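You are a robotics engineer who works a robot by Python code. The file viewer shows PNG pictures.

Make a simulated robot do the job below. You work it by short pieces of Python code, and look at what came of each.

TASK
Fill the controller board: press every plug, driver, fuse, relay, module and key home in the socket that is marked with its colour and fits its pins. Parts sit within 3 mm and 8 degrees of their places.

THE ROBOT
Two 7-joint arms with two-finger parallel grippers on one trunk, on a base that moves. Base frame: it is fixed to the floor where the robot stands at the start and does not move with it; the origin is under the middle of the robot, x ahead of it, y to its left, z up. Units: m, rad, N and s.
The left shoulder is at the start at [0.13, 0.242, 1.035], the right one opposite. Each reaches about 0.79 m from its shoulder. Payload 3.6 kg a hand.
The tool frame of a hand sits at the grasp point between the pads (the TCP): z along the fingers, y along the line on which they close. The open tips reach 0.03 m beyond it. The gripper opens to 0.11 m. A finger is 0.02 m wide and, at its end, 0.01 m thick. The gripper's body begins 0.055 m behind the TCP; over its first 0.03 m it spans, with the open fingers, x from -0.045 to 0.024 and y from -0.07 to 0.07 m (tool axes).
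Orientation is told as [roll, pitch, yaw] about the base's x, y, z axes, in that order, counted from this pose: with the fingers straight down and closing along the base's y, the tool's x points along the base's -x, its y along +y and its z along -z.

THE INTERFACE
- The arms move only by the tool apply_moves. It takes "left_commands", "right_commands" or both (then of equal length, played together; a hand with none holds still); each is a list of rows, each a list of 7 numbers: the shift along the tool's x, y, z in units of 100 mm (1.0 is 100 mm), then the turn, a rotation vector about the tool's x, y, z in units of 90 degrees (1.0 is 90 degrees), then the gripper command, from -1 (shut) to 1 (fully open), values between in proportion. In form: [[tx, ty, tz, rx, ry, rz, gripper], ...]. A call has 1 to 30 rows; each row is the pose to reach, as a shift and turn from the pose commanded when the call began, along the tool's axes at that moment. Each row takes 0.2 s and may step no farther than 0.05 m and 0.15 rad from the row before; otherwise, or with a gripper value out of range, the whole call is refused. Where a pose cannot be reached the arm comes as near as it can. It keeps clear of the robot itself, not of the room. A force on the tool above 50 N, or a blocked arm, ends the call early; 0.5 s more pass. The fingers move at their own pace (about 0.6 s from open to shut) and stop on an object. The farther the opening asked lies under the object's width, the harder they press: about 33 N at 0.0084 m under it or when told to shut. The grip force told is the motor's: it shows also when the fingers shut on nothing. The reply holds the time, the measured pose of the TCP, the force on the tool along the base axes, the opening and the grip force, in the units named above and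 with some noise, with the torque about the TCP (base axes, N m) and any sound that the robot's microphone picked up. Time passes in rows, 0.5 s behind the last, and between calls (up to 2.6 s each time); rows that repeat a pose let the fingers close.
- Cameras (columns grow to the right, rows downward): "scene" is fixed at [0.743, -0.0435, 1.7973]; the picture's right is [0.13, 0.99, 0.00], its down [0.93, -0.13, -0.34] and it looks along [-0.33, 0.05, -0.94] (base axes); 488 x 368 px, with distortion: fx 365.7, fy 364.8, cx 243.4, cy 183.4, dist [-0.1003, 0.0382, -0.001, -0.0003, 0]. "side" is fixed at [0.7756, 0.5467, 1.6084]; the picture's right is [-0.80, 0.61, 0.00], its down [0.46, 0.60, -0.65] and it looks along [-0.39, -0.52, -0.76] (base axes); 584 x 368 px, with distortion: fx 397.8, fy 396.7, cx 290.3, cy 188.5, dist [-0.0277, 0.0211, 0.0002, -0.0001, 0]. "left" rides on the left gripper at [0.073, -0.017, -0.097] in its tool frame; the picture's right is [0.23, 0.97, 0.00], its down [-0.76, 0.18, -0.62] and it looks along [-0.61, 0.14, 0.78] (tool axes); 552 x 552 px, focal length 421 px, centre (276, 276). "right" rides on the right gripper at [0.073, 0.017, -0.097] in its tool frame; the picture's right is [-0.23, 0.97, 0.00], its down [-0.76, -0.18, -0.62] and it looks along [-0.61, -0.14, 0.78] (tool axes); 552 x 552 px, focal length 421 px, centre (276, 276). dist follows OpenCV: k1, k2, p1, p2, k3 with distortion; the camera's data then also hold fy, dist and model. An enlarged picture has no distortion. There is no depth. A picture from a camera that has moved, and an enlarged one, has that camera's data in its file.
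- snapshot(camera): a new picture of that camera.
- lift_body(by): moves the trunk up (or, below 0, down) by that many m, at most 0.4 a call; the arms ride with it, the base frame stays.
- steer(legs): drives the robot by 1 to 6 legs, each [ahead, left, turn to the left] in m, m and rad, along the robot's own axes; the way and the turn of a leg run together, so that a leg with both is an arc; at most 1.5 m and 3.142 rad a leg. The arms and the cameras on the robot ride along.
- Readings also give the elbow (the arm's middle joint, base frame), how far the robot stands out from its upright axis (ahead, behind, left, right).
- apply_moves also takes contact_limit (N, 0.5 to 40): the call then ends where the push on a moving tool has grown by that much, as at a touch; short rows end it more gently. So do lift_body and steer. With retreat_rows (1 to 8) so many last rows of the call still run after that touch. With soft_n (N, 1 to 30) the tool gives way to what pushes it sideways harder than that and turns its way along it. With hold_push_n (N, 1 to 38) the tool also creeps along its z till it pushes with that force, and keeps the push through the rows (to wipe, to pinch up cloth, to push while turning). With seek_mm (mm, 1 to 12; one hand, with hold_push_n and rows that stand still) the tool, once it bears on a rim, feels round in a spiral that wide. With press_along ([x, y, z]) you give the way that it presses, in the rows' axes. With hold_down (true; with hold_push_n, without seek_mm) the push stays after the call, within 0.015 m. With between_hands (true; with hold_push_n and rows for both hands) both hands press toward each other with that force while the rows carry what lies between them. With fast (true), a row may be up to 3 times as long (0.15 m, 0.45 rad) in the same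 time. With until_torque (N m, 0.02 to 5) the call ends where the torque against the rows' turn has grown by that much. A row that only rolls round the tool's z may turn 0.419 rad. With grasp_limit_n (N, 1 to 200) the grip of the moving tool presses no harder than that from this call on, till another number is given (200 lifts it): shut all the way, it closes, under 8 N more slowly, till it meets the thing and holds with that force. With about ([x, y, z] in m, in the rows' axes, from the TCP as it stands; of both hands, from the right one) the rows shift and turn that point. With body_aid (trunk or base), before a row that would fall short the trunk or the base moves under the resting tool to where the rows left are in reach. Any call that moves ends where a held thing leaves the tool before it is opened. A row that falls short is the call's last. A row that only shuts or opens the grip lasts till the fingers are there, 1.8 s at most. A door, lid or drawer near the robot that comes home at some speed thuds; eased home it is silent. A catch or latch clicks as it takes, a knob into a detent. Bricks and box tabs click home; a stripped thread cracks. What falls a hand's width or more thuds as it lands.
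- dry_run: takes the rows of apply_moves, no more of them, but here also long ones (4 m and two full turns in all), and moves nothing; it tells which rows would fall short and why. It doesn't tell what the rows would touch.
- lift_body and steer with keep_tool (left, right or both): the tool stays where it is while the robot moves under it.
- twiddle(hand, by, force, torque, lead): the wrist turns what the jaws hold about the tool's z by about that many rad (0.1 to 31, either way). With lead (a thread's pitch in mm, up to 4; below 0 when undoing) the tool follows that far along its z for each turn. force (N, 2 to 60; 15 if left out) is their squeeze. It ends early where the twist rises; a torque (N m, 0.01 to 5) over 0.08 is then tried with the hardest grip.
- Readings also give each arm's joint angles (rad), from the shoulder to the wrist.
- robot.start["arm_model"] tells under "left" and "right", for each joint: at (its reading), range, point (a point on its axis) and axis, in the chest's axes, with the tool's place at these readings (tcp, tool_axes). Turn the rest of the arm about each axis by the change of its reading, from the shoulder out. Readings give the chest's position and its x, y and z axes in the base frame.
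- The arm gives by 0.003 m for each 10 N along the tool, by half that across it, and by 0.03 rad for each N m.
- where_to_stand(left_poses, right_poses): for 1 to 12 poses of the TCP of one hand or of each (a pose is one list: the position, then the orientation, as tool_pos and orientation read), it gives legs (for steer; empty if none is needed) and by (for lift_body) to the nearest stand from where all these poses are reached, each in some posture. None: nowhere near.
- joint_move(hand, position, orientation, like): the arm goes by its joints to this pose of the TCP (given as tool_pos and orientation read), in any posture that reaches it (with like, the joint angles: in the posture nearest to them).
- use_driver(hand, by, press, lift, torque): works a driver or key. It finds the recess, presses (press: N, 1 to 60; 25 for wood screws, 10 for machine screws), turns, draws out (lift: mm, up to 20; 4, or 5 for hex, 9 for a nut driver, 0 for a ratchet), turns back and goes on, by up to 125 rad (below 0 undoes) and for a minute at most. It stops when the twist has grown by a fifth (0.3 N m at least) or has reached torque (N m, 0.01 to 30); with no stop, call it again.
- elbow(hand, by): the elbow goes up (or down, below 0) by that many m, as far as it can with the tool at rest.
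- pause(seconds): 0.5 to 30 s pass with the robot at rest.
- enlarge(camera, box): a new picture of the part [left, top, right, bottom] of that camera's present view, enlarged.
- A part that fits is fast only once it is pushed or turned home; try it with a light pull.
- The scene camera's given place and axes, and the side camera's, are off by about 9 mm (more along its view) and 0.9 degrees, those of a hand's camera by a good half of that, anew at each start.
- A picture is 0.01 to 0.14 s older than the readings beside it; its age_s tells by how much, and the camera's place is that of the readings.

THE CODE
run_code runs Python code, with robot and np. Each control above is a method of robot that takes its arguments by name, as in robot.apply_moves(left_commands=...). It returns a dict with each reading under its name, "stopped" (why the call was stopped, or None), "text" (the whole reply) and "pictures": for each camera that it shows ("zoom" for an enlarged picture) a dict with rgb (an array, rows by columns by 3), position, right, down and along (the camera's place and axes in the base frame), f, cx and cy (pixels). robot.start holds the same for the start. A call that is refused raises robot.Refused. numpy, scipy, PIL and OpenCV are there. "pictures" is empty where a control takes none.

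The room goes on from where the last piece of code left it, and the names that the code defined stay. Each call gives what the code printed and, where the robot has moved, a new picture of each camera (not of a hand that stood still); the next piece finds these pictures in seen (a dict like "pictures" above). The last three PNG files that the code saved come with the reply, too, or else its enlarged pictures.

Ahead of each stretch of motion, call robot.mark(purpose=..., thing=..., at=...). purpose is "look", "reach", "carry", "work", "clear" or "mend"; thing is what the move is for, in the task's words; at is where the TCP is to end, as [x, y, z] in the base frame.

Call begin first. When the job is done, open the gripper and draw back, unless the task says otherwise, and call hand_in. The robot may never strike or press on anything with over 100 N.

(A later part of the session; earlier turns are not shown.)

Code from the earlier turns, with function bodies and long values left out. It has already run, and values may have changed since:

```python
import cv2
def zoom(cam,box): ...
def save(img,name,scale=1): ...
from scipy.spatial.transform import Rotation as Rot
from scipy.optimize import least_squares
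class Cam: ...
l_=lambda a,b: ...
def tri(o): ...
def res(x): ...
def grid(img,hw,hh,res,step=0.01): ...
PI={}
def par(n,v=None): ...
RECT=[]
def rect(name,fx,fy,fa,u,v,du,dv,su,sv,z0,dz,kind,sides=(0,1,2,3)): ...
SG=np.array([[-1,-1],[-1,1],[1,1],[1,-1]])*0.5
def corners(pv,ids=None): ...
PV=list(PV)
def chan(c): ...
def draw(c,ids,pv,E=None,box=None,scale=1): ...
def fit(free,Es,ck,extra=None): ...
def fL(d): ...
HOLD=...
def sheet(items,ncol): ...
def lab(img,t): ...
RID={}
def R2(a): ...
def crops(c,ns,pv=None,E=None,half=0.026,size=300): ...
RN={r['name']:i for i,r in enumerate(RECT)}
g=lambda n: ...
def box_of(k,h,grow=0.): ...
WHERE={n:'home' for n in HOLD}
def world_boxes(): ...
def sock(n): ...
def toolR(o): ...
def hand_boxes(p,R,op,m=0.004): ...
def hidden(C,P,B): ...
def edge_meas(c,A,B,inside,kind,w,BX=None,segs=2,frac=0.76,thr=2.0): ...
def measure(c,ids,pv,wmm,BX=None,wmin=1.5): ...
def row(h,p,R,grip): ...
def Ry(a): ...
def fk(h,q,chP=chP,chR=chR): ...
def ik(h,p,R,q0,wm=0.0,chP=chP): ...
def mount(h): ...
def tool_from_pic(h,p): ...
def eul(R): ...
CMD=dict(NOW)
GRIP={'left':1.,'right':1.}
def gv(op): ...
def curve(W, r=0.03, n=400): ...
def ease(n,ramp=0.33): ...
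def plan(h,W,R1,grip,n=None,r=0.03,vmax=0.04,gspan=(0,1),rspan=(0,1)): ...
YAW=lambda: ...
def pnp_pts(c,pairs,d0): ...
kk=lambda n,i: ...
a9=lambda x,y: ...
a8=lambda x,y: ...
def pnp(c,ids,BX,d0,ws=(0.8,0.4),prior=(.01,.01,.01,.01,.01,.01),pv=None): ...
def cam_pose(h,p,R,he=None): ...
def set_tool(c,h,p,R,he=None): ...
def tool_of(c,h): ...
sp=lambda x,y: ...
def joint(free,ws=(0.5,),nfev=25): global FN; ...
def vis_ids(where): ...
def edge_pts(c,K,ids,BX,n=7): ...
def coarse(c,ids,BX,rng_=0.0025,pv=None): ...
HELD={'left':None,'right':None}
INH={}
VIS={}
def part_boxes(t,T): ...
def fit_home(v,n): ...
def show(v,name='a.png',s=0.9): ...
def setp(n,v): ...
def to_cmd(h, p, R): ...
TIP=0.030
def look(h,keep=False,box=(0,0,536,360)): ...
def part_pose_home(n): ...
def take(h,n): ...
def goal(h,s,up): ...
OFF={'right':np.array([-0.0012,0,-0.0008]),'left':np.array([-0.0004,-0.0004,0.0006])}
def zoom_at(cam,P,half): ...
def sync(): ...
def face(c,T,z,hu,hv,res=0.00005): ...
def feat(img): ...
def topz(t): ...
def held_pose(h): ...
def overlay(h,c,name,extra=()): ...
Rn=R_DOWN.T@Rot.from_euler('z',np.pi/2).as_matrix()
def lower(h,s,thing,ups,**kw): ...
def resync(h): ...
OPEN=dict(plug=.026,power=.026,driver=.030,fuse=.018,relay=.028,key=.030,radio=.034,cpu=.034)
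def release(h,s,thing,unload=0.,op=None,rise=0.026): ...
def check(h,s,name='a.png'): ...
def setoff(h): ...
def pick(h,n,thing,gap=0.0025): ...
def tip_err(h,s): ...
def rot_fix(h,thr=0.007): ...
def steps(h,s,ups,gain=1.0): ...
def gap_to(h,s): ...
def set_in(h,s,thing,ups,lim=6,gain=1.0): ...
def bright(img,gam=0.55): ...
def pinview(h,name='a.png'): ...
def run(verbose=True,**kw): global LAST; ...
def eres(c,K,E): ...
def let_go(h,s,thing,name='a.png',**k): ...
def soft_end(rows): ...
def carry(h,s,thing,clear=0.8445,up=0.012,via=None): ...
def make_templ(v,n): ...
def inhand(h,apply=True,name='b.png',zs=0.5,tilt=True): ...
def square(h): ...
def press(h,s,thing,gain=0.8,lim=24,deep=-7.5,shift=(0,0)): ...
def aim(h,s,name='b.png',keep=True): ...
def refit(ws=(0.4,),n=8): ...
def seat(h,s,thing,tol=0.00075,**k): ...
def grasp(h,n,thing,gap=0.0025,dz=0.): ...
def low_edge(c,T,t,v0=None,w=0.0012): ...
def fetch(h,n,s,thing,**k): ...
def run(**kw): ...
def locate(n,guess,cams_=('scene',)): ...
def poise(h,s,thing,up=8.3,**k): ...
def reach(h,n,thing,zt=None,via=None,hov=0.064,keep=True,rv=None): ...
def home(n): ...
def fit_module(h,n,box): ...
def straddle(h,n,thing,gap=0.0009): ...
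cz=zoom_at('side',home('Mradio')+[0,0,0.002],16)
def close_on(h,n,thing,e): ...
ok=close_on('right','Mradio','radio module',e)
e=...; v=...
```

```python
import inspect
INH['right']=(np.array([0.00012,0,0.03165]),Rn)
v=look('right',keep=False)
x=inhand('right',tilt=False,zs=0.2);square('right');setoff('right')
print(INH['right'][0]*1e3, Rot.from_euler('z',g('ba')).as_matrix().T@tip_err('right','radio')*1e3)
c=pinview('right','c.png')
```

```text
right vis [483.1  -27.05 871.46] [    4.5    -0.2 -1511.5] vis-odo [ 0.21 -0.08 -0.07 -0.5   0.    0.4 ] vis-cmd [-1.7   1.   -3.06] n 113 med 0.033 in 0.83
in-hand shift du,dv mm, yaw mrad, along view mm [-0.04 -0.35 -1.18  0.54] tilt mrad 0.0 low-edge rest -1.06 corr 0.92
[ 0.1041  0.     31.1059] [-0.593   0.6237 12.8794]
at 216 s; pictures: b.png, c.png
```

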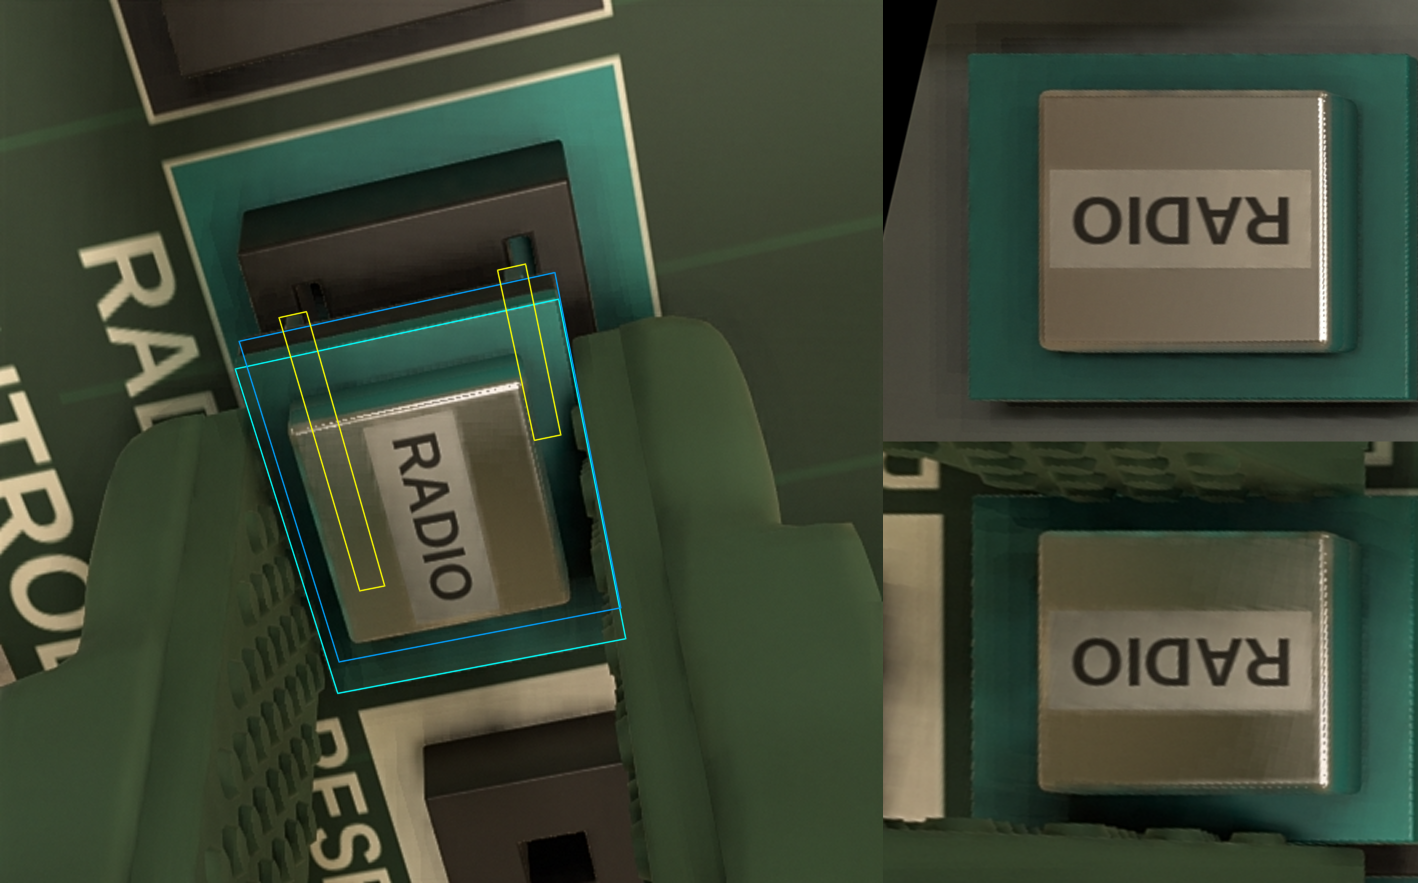

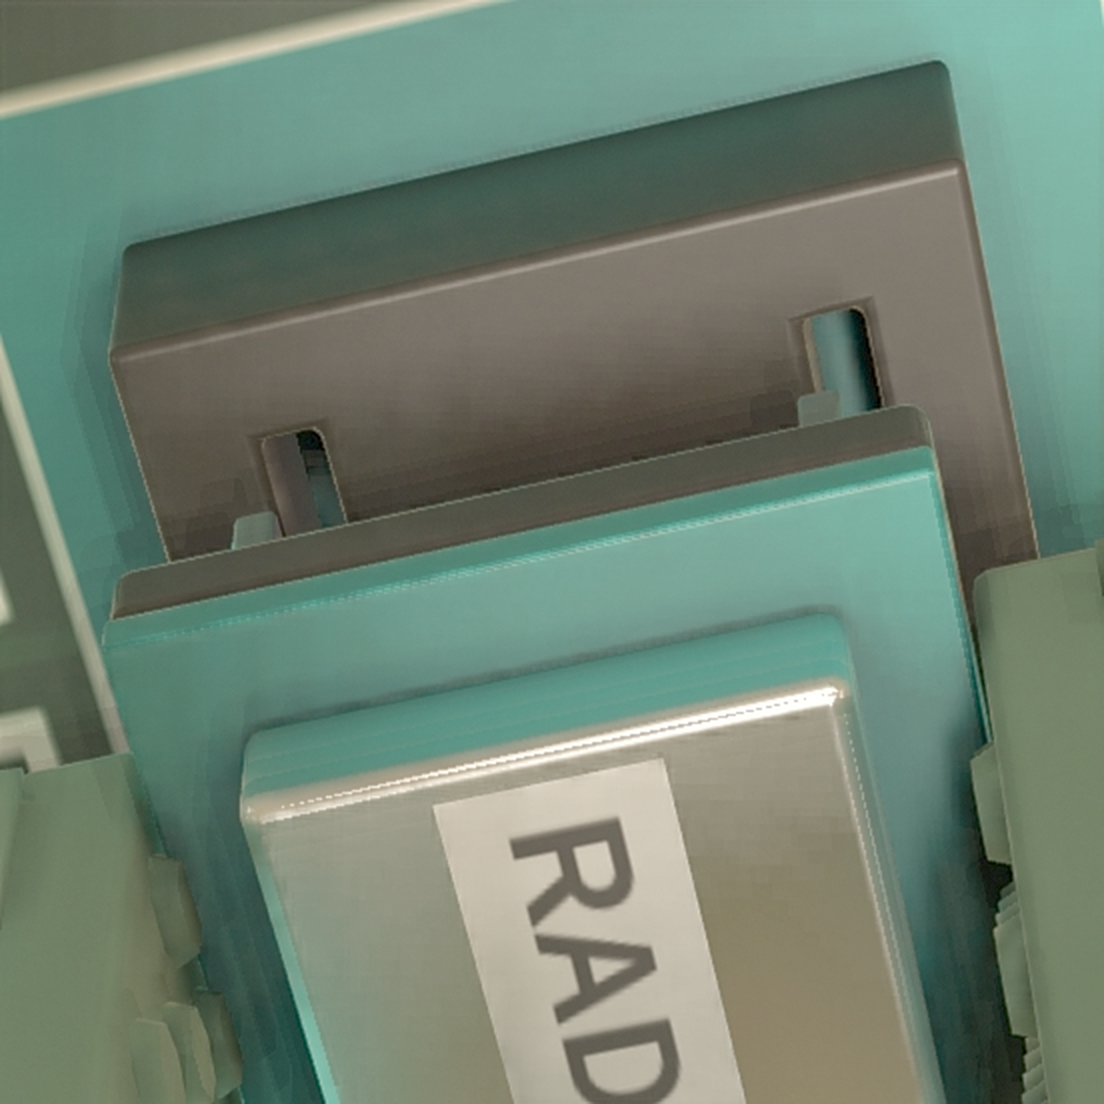

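```python
ok=seat('right','radio','radio module')
print(ok, LAST['text'])
```

```text
right t 217.3 rows 4 read-cmd [-0.8  1.9 -2.8] F [-1.1, -0.2, -0.1] T [-0.04, 0.08, 0.05] op 0.0212 gf 32.9
right vis [483.83 -27.65 866.29] [    3.6    -2.  -1511.5] vis-odo [-0.19 -0.48 -1.05 -0.3   0.16  0.73] vis-cmd [-1.27  0.76 -3.59] n 110 med 0.042 in 0.86
pins minus slots (u,v), height over seat, mm [ 0.06 -0.08  7.71]
right t 219.3 rows 8 read-cmd [-2.4  0.6  3.6] F [-1.5, -3.7, 18.5] T [-0.09, 0.12, -0.01] op 0.0212 gf 32.5
   >> ['heard: snap']
right vis [483.78 -27.67 858.42] [    5.4    -0.2 -1511.7] vis-odo [ 1.03  0.65 -0.35 -0.61 -0.1   0.12] vis-cmd [-1.27  0.69  3.75] n 106 med 0.039 in 0.8
pins minus slots (u,v), height over seat, mm [ 0.08 -0.03 -0.16]
seated True
True t: 219.3
left_tool_pos: [0.4663, 0.3729, 0.8626]
left_orientation: [0.0, 0.0, -1.628]
left_contact_force: [0.6, -0.6, -0.9]
left_ft_torque: [-0.01, 0.0, -0.02]
left_opening: 0.034
left_grip_force: 0.0
left_joint angles: [1.569, 1.321, -1.145, 2.049, 2.288, -2.121, -0.187]
left_elbow: [0.2324, 0.5377, 1.0133]
right_tool_pos: [0.4827, -0.0278, 0.8583]
right_orientation: [0.006, -0.001, -1.512]
right_contact_force: [-1.5, -3.7, 18.5]
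right_ft_torque: [-0.09, 0.12, -0.01]
right_opening: 0.0212
right_grip_force: 32.5
right_joint angles: [2.128, 0.3, -1.796, 1.827, -1.876, 1.634, -0.635]
right_elbow: [0.4282, -0.3085, 1.1005]
right joints allow a turn about the tool's z of: [4.189, -2.269]
trunk travel left (down, up): [-0.154, 0.609]
robot x, y, heading: [0.0002, 0.0033, -0.0]
stands out: [0.541, 0.27, 0.607, 0.366]
chest position: [0.1111, 0.0004, 1.0391]
chest axes: [[0.9514, -0.0001, -0.308], [0.0001, 1.0, 0.0001], [0.308, -0.0001, 0.9514]]
heard: snap
at 219 s; pictures: scene, right, side, c.png
```

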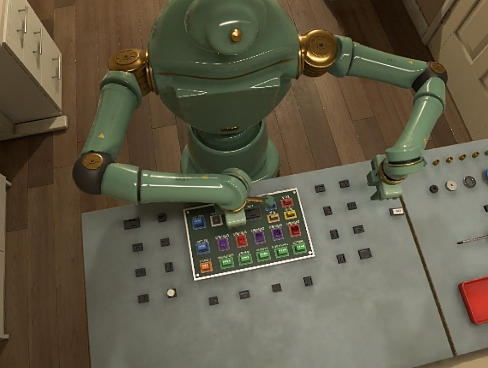

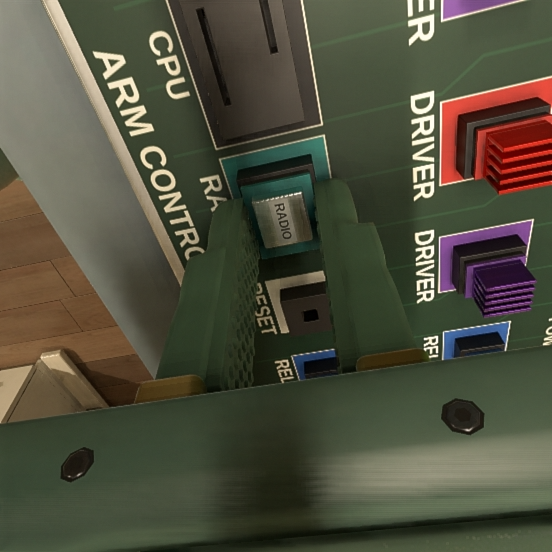

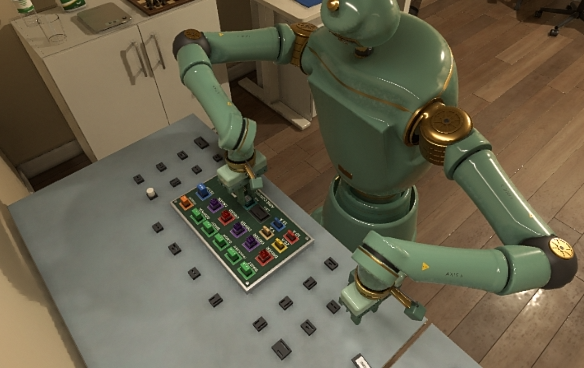

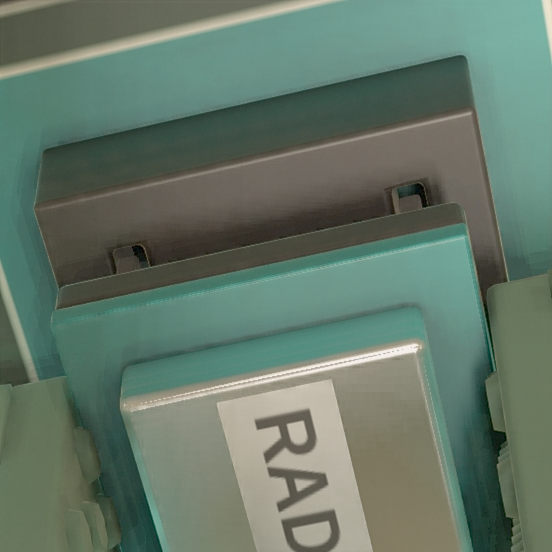

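```python
v=let_go('right','radio','radio module')
```

```text
right t 220.9 rows 5 read-cmd [ 0.4  2.6 -3.8] F [0.3, -1.3, 1.1] T [-0.02, -0.01, -0.01] op 0.0342 gf 0.0
right vis [484.92 -27.34 885.37] [    4.5    -1.2 -1511.5] vis-odo [-0.5  -0.3   0.73 -0.46  0.24  1.05] vis-cmd [-0.13  1.02 -2.52] n 158 med 0.045 in 0.88
at 221 s; pictures: scene, right, side, a.png
```

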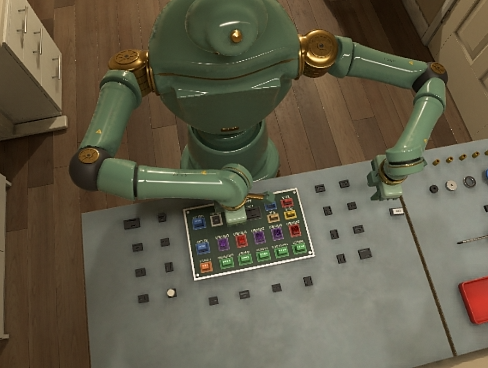

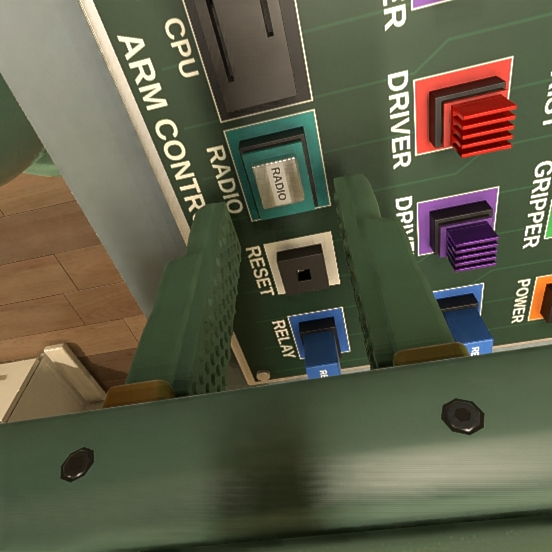

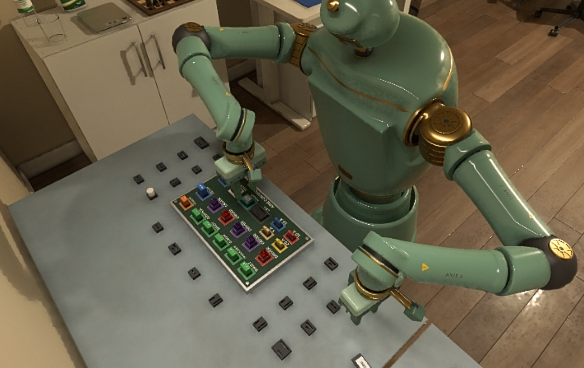

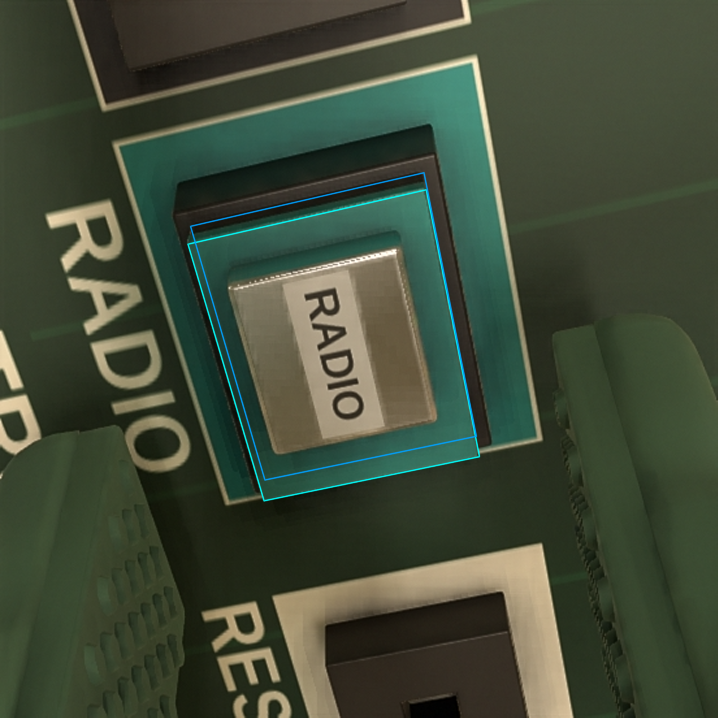

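```python
print(home('Hkey'),g('Hkey.a'),HOLD['Hkey'],OPEN,{k:round(g(k)*1e3,2) for k in PI if k.startswith('key.')})
x,img=locate('Hkey',home('Hkey'));print(x)
Z=zoom_at('side',home('Hkey'),30);save(np.hstack([cv2.resize(img,(600,600)),cv2.resize(Z.rgb,(600,600))]),'a.png')
```

```text
[ 0.6653 -0.2168  0.8084] 0.05819822485398386 ('key', 338, 712) {'plug': 0.026, 'power': 0.026, 'driver': 0.03, 'fuse': 0.018, 'relay': 0.028, 'key': 0.03, 'radio': 0.034, 'cpu': 0.034} {'key.pu': 31.13, 'key.pv': 31.16, 'key.tu': 20.69, 'key.tv': 20.9, 'key.s0du': 0.0, 'key.s0dv': 0.0, 'key.s0su': 6.38, 'key.s0sv': 6.6, 'key.u': -50.25, 'key.v': -79.0, 'key.hu': 21.9, 'key.hv': 22.62, 'key.bu': 18.0, 'key.bv': 18.0, 'key.bh': 15.0, 'key.pdu': 0.19, 'key.pdv': 0.13, 'key.ppu': 31.03, 'key.ppv': 31.18}
[ 0.665  -0.2171  0.0582]
at 221 s; pictures: a.png
```

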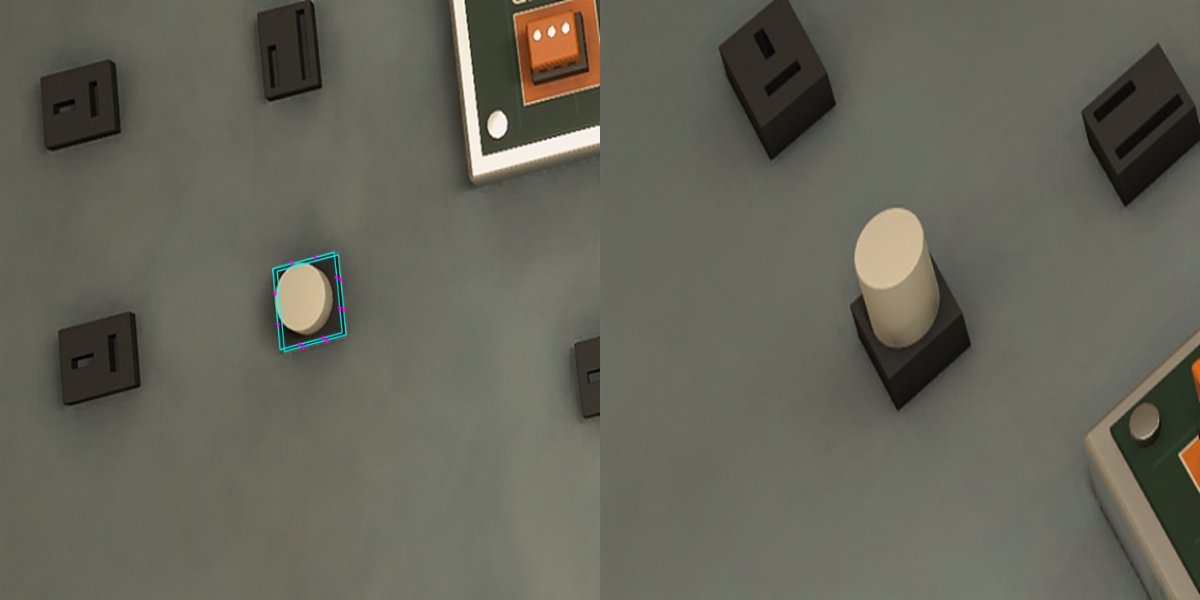

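```python
v=reach('right','Hkey','reset key',zt=0.895)
h='right';Z=zoom(h,[215,130,345,260]);c=Cam(Z);set_tool(c,h,*VIS[h])
def circ(img,c,P0,r,col,S):
    a=np.linspace(0,2*np.pi,90);P=P0+np.c_[r*np.cos(a),r*np.sin(a),0*a];cv2.polylines(img,[np.round(((c.proj(P)+.5)*S-.5)*16).astype(np.int32)],True,col,1,cv2.LINE_AA,4)
img=draw(c,RID['Hkey'],PV,None,None,2) if False else cv2.resize(c.rgb,None,fx=2,fy=2,interpolation=cv2.INTER_CUBIC)
circ(img,c,home('Hkey'),0.009,(0,160,255),2);circ(img,c,home('Hkey')+[0,0,0.015],0.009,(0,255,255),2)
save(img,'a.png')
```

```text
right t 223.9 rows 14 read-cmd [-0.8  2.1 -3.7] F [-0.4, 0.4, -1.2] T [-0.02, 0.01, 0.03] op 0.03 gf 0.0
right vis [ 665.03 -216.51  871.3 ] [    3.1    -1.5 -1511.8] vis-odo [ 0.17  0.21 -0.06 -0.48  0.7   0.63] vis-cmd [-0.36  1.3  -3.61] n 62 med 0.017 in 0.98
template low edge 9.12
at 224 s; pictures: scene, right, side, a.png
```

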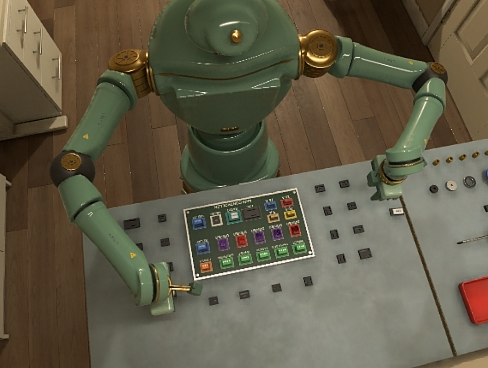

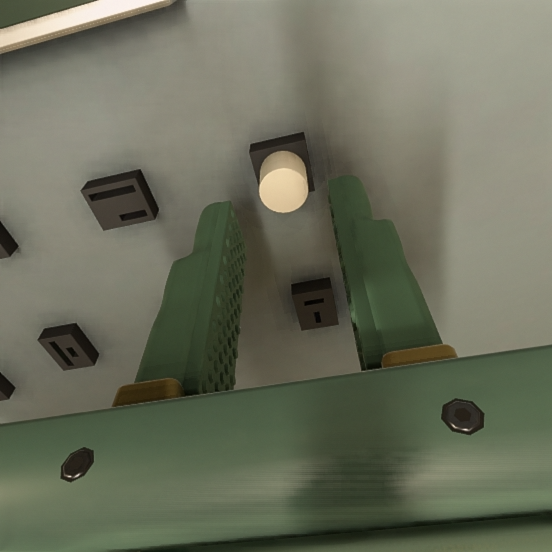

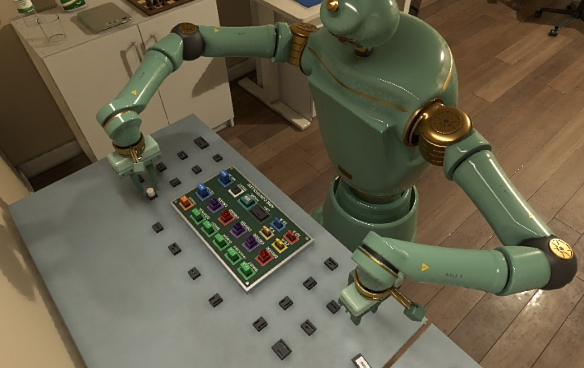

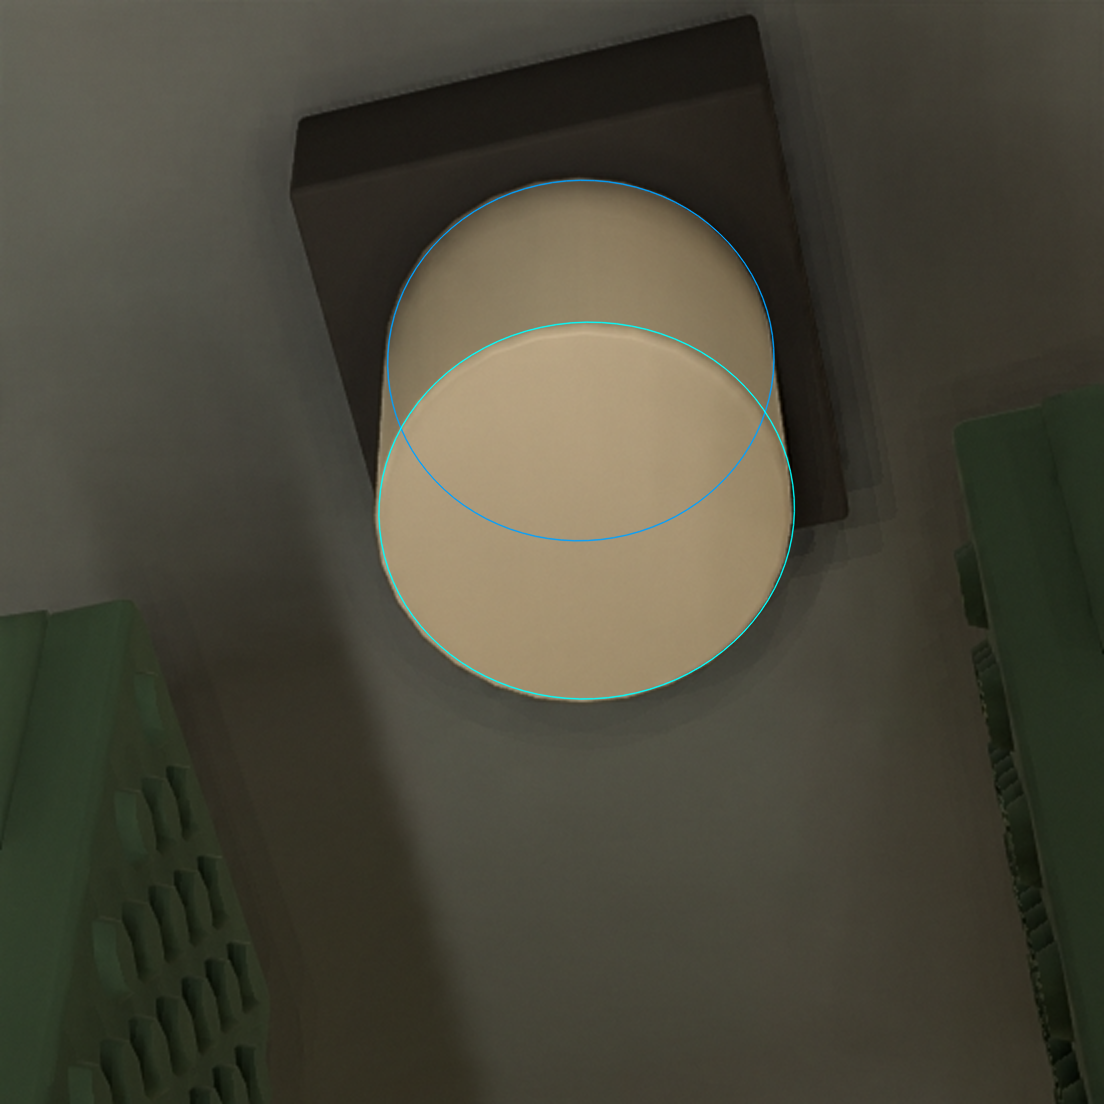

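```python
setoff('right')
ok,v=pick('right','Hkey','reset key',0.0028)
def keyview(name):
    h='right';Z=zoom(h,[215,130,345,260]);c=Cam(Z);set_tool(c,h,*VIS[h]);p,Q=held_pose(h)
    img=cv2.resize(bright(c.rgb),None,fx=2,fy=2,interpolation=cv2.INTER_CUBIC)
    circ(img,c,p,0.009,(0,160,255),2);circ(img,c,p+Q@[0,0,0.015],0.009,(0,255,255),2)
    P=np.c_[SG[:,0]*0.0056,SG[:,1]*0.0056,[-0.007]*4]@Q.T+p;cv2.polylines(img,[np.round(((c.proj(P)+.5)*2-.5)*16).astype(np.int32)],True,(255,255,0),1,cv2.LINE_AA,4)
    save(img,name);return c
keyview('a.png')
if ok:
    r=carry('right','key','reset key',clear=0.851)
    if not r['stopped']:
        v=look('right',keep=False);setoff('right');c=keyview('b.png');print(Rot.from_euler('z',g('ba')).as_matrix().T@tip_err('right','key')*1e3)
```

```text
right t 225.7 rows 6 read-cmd [-1.7 -0.2 -2.2] F [0.0, -0.1, 0.2] T [-0.01, -0.01, -0.01] op 0.0166 gf 32.6
right vis [ 665.1  -217.6   842.56] [   -2.6     0.7 -1517.4] vis-odo [0.12 0.21 0.25 0.05 0.11 0.22] vis-cmd [-0.98  0.06 -2.23] n 32 med 0.011 in 1.0
in hand [ 0.78  0.   34.18]
grasp ok True off target mm [-0.17 -0.82  1.38]
right t 228.6 rows 14 read-cmd [-1.1  0.6 -4. ] F [0.0, 0.9, 0.0] T [-0.04, 0.01, 0.02] op 0.0166 gf 32.8
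right vis [487.03 -77.95 871.87] [   -4.7    -0.2 -1517.3] vis-odo [ 0.71  0.5  -0.21 -0.13 -0.01 -0.25] vis-cmd [-0.35  0.37 -4.01] n 79 med 0.041 in 0.86
[ 0.0108 -0.7409 10.2205]
at 229 s; pictures: scene, right, side, a.png, b.png
```

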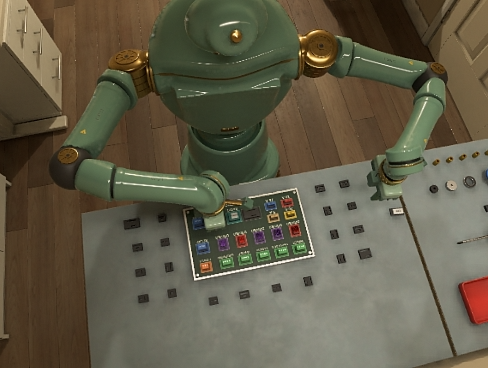

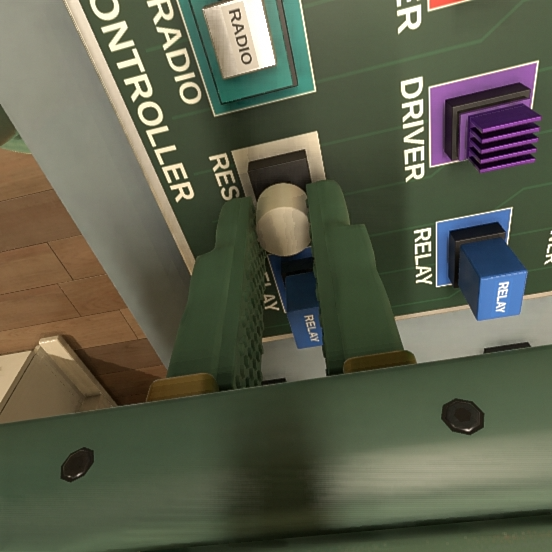

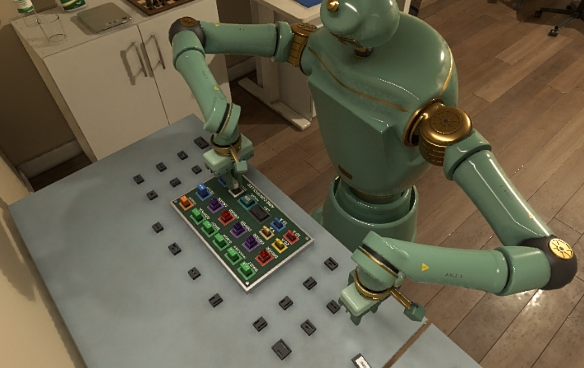

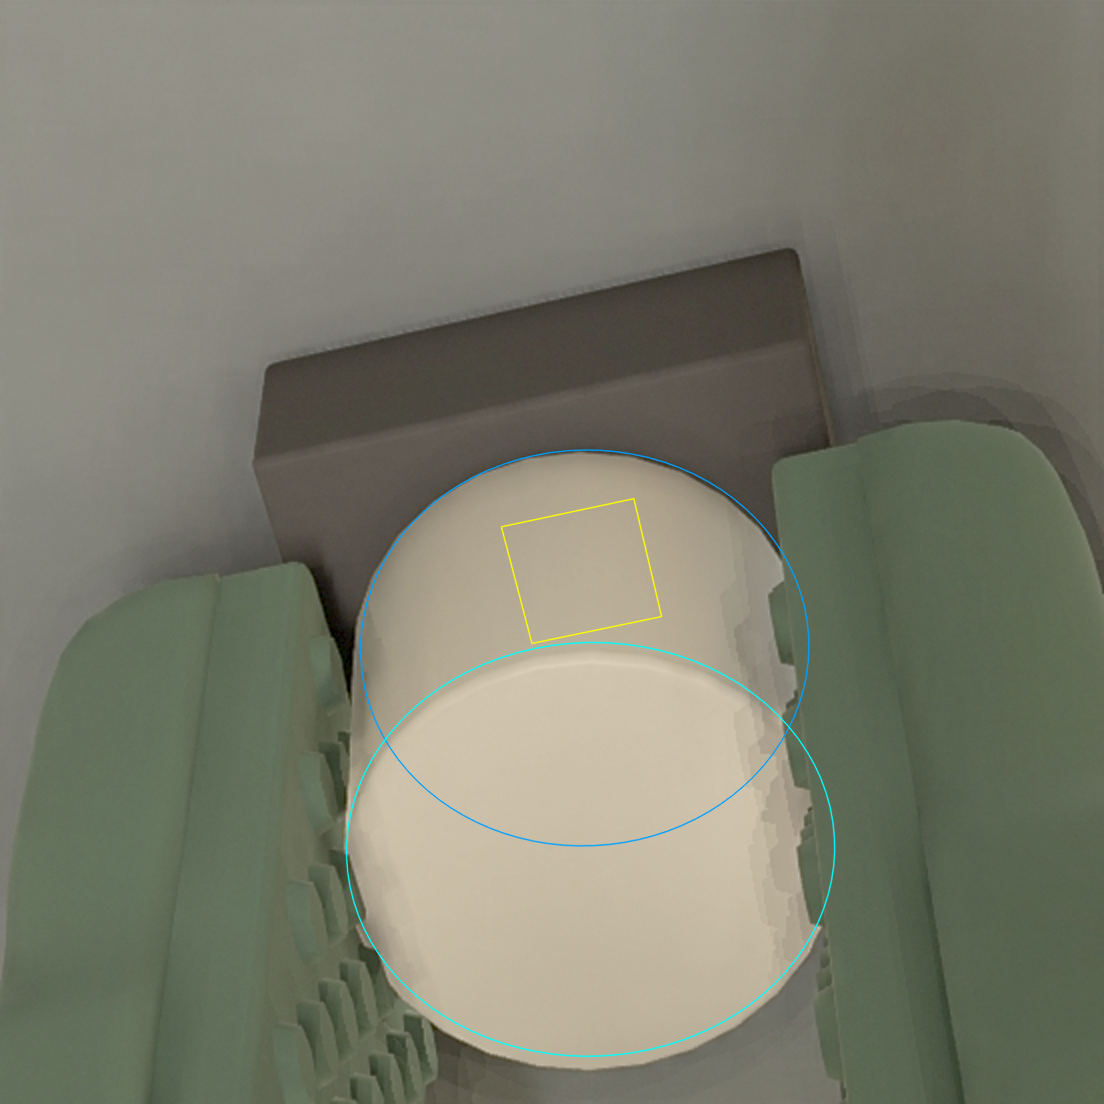

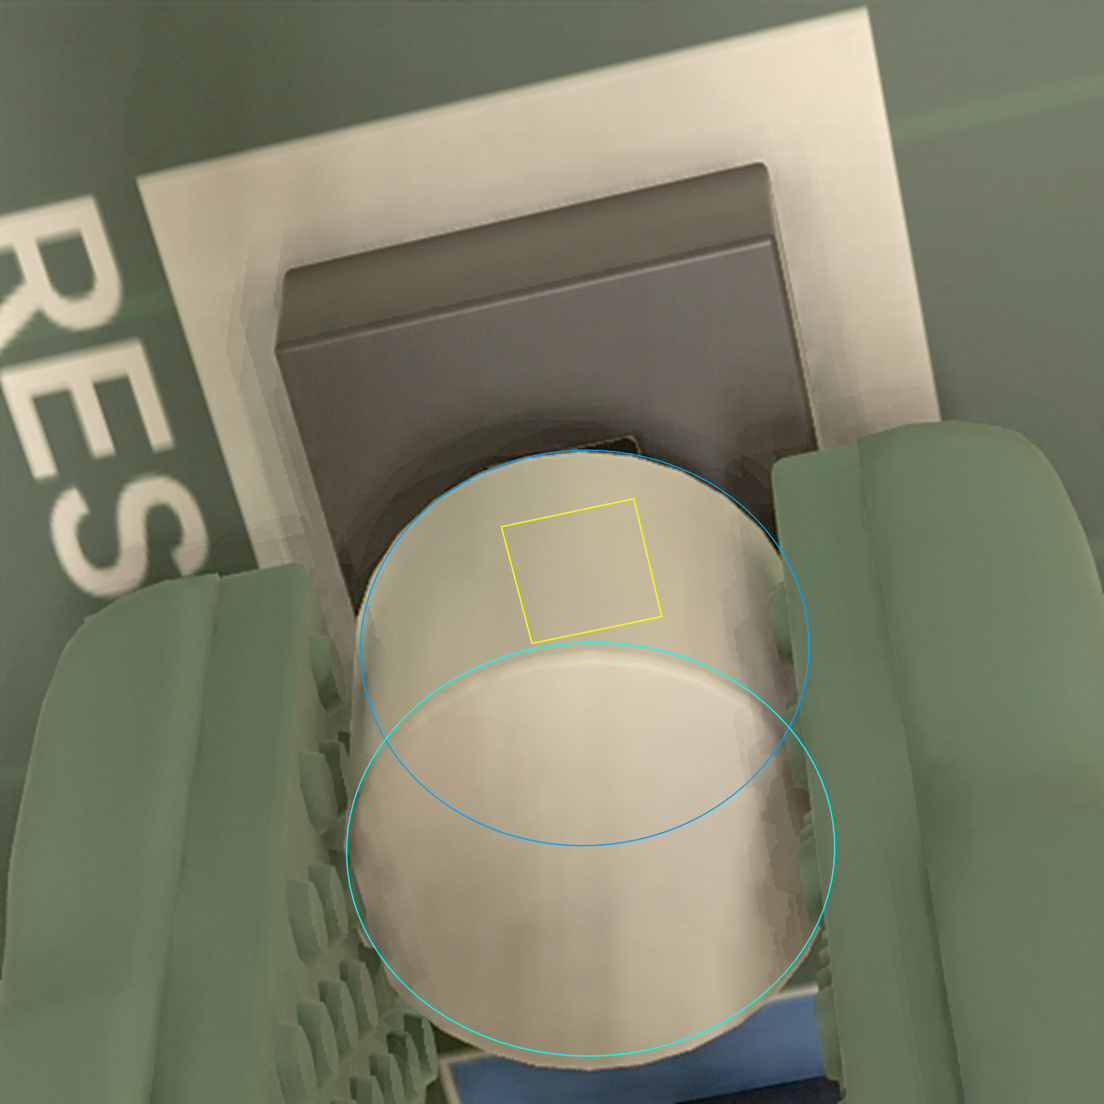

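```python
ok=seat('right','key','reset key')
if ok: v=let_go('right','key','reset key',rise=0.028)
```

```text
right t 229.9 rows 4 read-cmd [ 0.2  0.1 -4. ] F [0.3, 0.3, -0.4] T [0.0, 0.0, 0.01] op 0.0166 gf 32.8
right vis [487.43 -77.75 869.24] [   -3.5    -0.1 -1517.4] vis-odo [ 0.01  0.61 -0.   -0.35 -0.13  0.01] vis-cmd [ 0.1  -0.13 -3.72] n 79 med 0.029 in 0.8
pins minus slots (u,v), height over seat, mm [ 0.47 -0.56  7.59]
right t 231.8 rows 8 read-cmd [-0.1 -1.2  3.6] F [2.6, -4.7, 14.1] T [-0.18, -0.15, -0.01] op 0.0166 gf 33.0
   >> ['heard: snap']
right vis [486.66 -77.59 860.62] [    5.4    -4.1 -1519. ] vis-odo [-0.12  0.82 -0.43 -0.71 -0.46  0.13] vis-cmd [-0.32 -0.34  2.75] n 74 med 0.055 in 0.92
pins minus slots (u,v), height over seat, mm [ 0.07 -0.52 -1.04]
seated True
right t 233.5 rows 5 read-cmd [ 0.   1.4 -3.2] F [1.0, 0.2, 0.2] T [0.0, -0.03, 0.01] op 0.0304 gf 0.0
right vis [486.05 -75.78 888.36] [   -4.6    -2.9 -1509.7] vis-odo [-0.75 -0.14 -0.08 -0.52 -0.18  0.11] vis-cmd [-0.93  1.46 -3.02] n 104 med 0.044 in 0.92
at 233 s; pictures: scene, right, side, c.png, a.png
```

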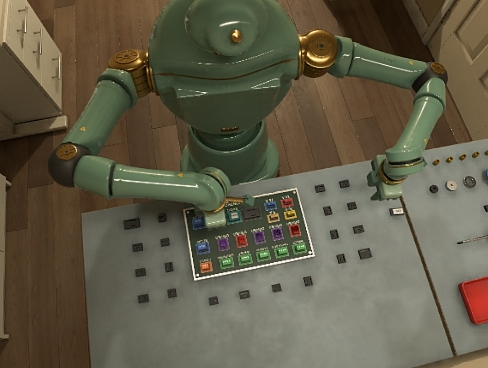

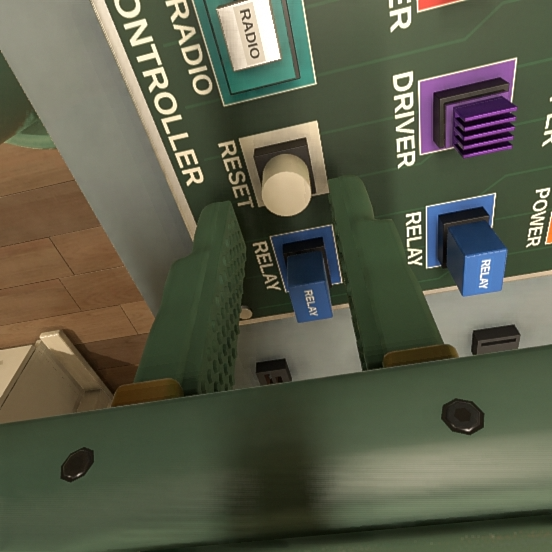

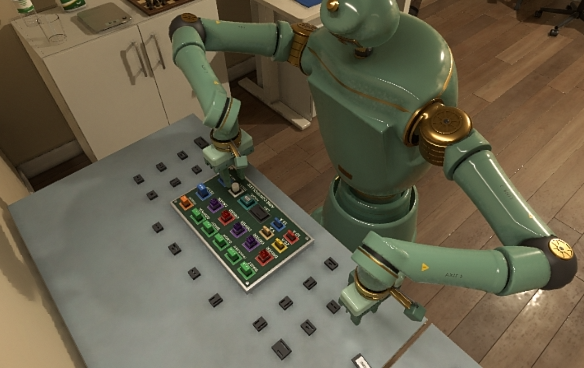

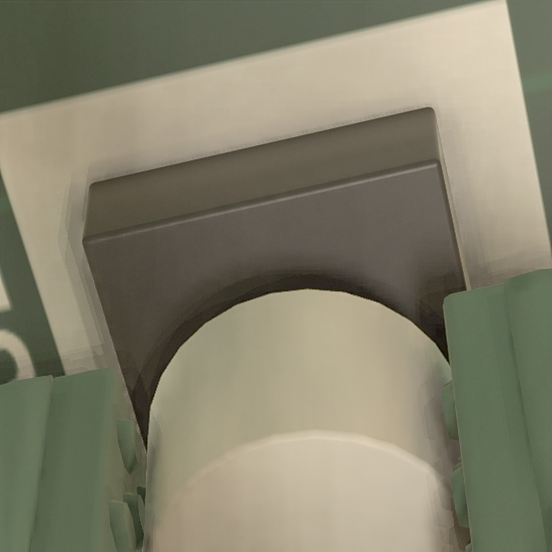

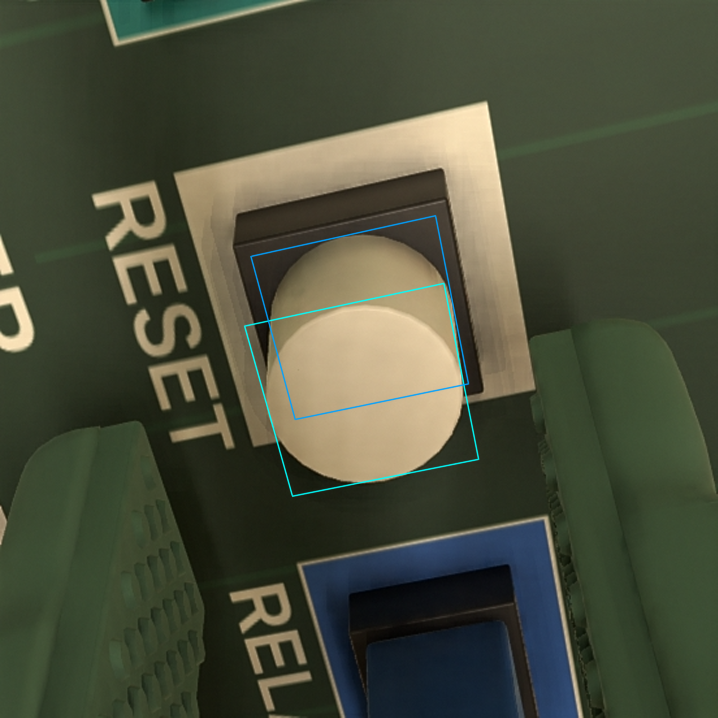

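```python
v=look('left',keep=False)
print(home('Mcpu'),g('Mcpu.a'),HOLD['Mcpu'],{k:round(g(k)*1e3,2) for k in PI if k.startswith('cpu.') or k.startswith('radio.')},g('mz'))
x,img=locate('Mcpu',home('Mcpu'));print(x)
Z=zoom_at('side',home('Mcpu'),30);save(np.hstack([cv2.resize(img,(600,600)),cv2.resize(Z.rgb,(600,600))]),'a.png')
S=robot.snapshot(camera='left');save(S['pictures']['left']['rgb'],'b.png',1.5)
print(CMD,OFF,VIS['left'][0]);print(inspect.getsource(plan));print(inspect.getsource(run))
```

```text
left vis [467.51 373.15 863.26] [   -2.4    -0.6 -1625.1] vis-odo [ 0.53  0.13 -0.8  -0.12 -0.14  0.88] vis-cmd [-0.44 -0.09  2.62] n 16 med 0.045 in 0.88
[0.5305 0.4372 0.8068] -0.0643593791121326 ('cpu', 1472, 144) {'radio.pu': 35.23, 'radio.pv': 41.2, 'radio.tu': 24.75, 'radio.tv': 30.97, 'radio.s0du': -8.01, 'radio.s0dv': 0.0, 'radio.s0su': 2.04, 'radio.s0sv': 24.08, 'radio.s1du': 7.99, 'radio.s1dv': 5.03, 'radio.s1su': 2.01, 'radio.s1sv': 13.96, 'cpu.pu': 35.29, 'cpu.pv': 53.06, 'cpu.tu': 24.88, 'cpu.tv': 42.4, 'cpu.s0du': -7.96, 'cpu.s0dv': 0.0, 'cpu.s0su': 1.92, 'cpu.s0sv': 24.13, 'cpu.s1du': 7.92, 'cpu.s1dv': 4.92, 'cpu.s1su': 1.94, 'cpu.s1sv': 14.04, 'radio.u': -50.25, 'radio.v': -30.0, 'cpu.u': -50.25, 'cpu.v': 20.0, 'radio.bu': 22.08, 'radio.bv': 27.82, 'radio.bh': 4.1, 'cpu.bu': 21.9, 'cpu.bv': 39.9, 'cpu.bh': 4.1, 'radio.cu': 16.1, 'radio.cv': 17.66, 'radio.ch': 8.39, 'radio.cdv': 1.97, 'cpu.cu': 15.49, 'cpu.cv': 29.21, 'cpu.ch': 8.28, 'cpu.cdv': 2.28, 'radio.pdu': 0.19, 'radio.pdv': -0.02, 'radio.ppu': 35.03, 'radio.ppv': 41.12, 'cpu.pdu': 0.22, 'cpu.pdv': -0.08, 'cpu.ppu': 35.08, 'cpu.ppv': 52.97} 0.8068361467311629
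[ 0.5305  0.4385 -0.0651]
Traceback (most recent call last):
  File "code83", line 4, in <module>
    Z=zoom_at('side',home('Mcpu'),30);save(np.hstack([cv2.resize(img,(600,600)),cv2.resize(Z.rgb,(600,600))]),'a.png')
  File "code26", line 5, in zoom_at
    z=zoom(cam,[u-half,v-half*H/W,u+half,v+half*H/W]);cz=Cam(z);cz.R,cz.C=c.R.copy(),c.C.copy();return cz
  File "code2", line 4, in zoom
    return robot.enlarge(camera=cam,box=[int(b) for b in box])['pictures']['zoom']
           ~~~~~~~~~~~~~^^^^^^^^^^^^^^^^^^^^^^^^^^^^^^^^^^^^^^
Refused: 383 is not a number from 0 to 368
at 233 s; pictures: 1402_zoom.png, 1403_zoom.png, 1404_zoom.png
```

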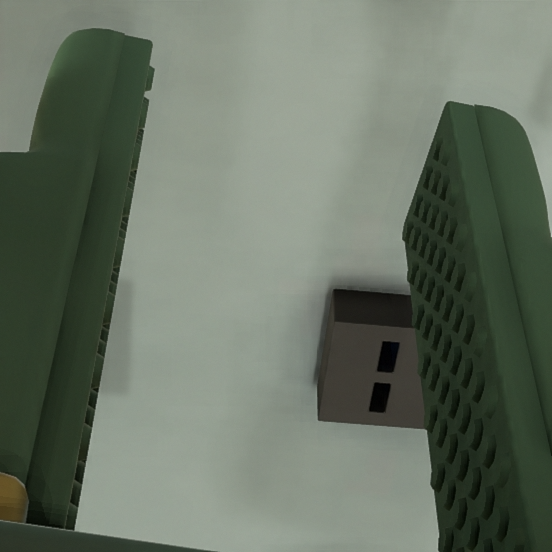

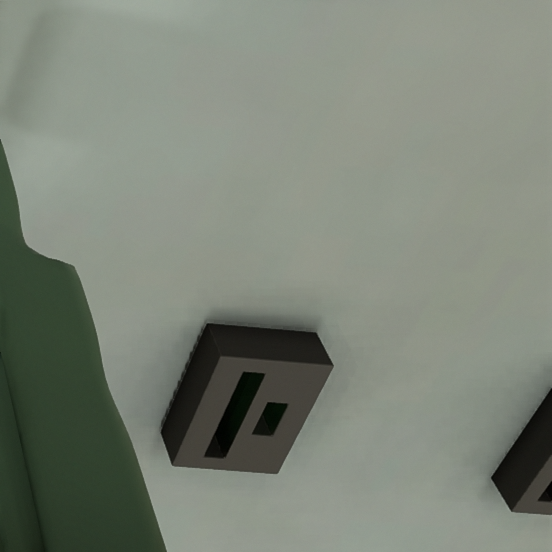

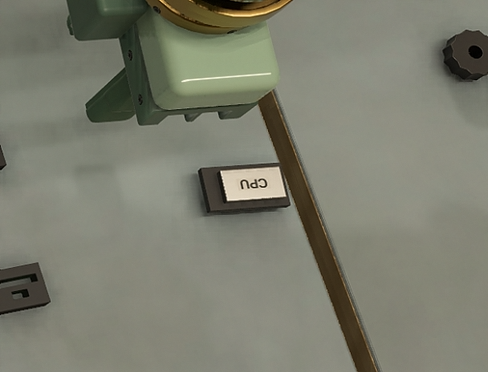

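```python
p0=CMD['right'][0];pe=np.array([0.42,-0.28,0.96])
rows=soft_end(plan('right',[np.r_[p0[:2]+[-0.005,-0.01],0.945],pe],CMD['right'][1],1.0,r=[(0.04,0.06)],vmax=0.036,gspan=(0.3,1)))
print(len(rows))
robot.mark(purpose='clear',thing='reset key',at=[float(x) for x in pe]);r=run(right=rows)
x,img=locate('Mcpu',home('Mcpu'));print(x);save(img,'a.png')
```

```text
12
right t 236.2 rows 12 read-cmd [-2.   0.8 -2.4] F [1.2, -0.3, 0.0] T [0.01, -0.02, -0.03] op 0.1099 gf 0.0
[ 0.5305  0.4385 -0.0653]
at 236 s; pictures: scene, right, side, a.png
```

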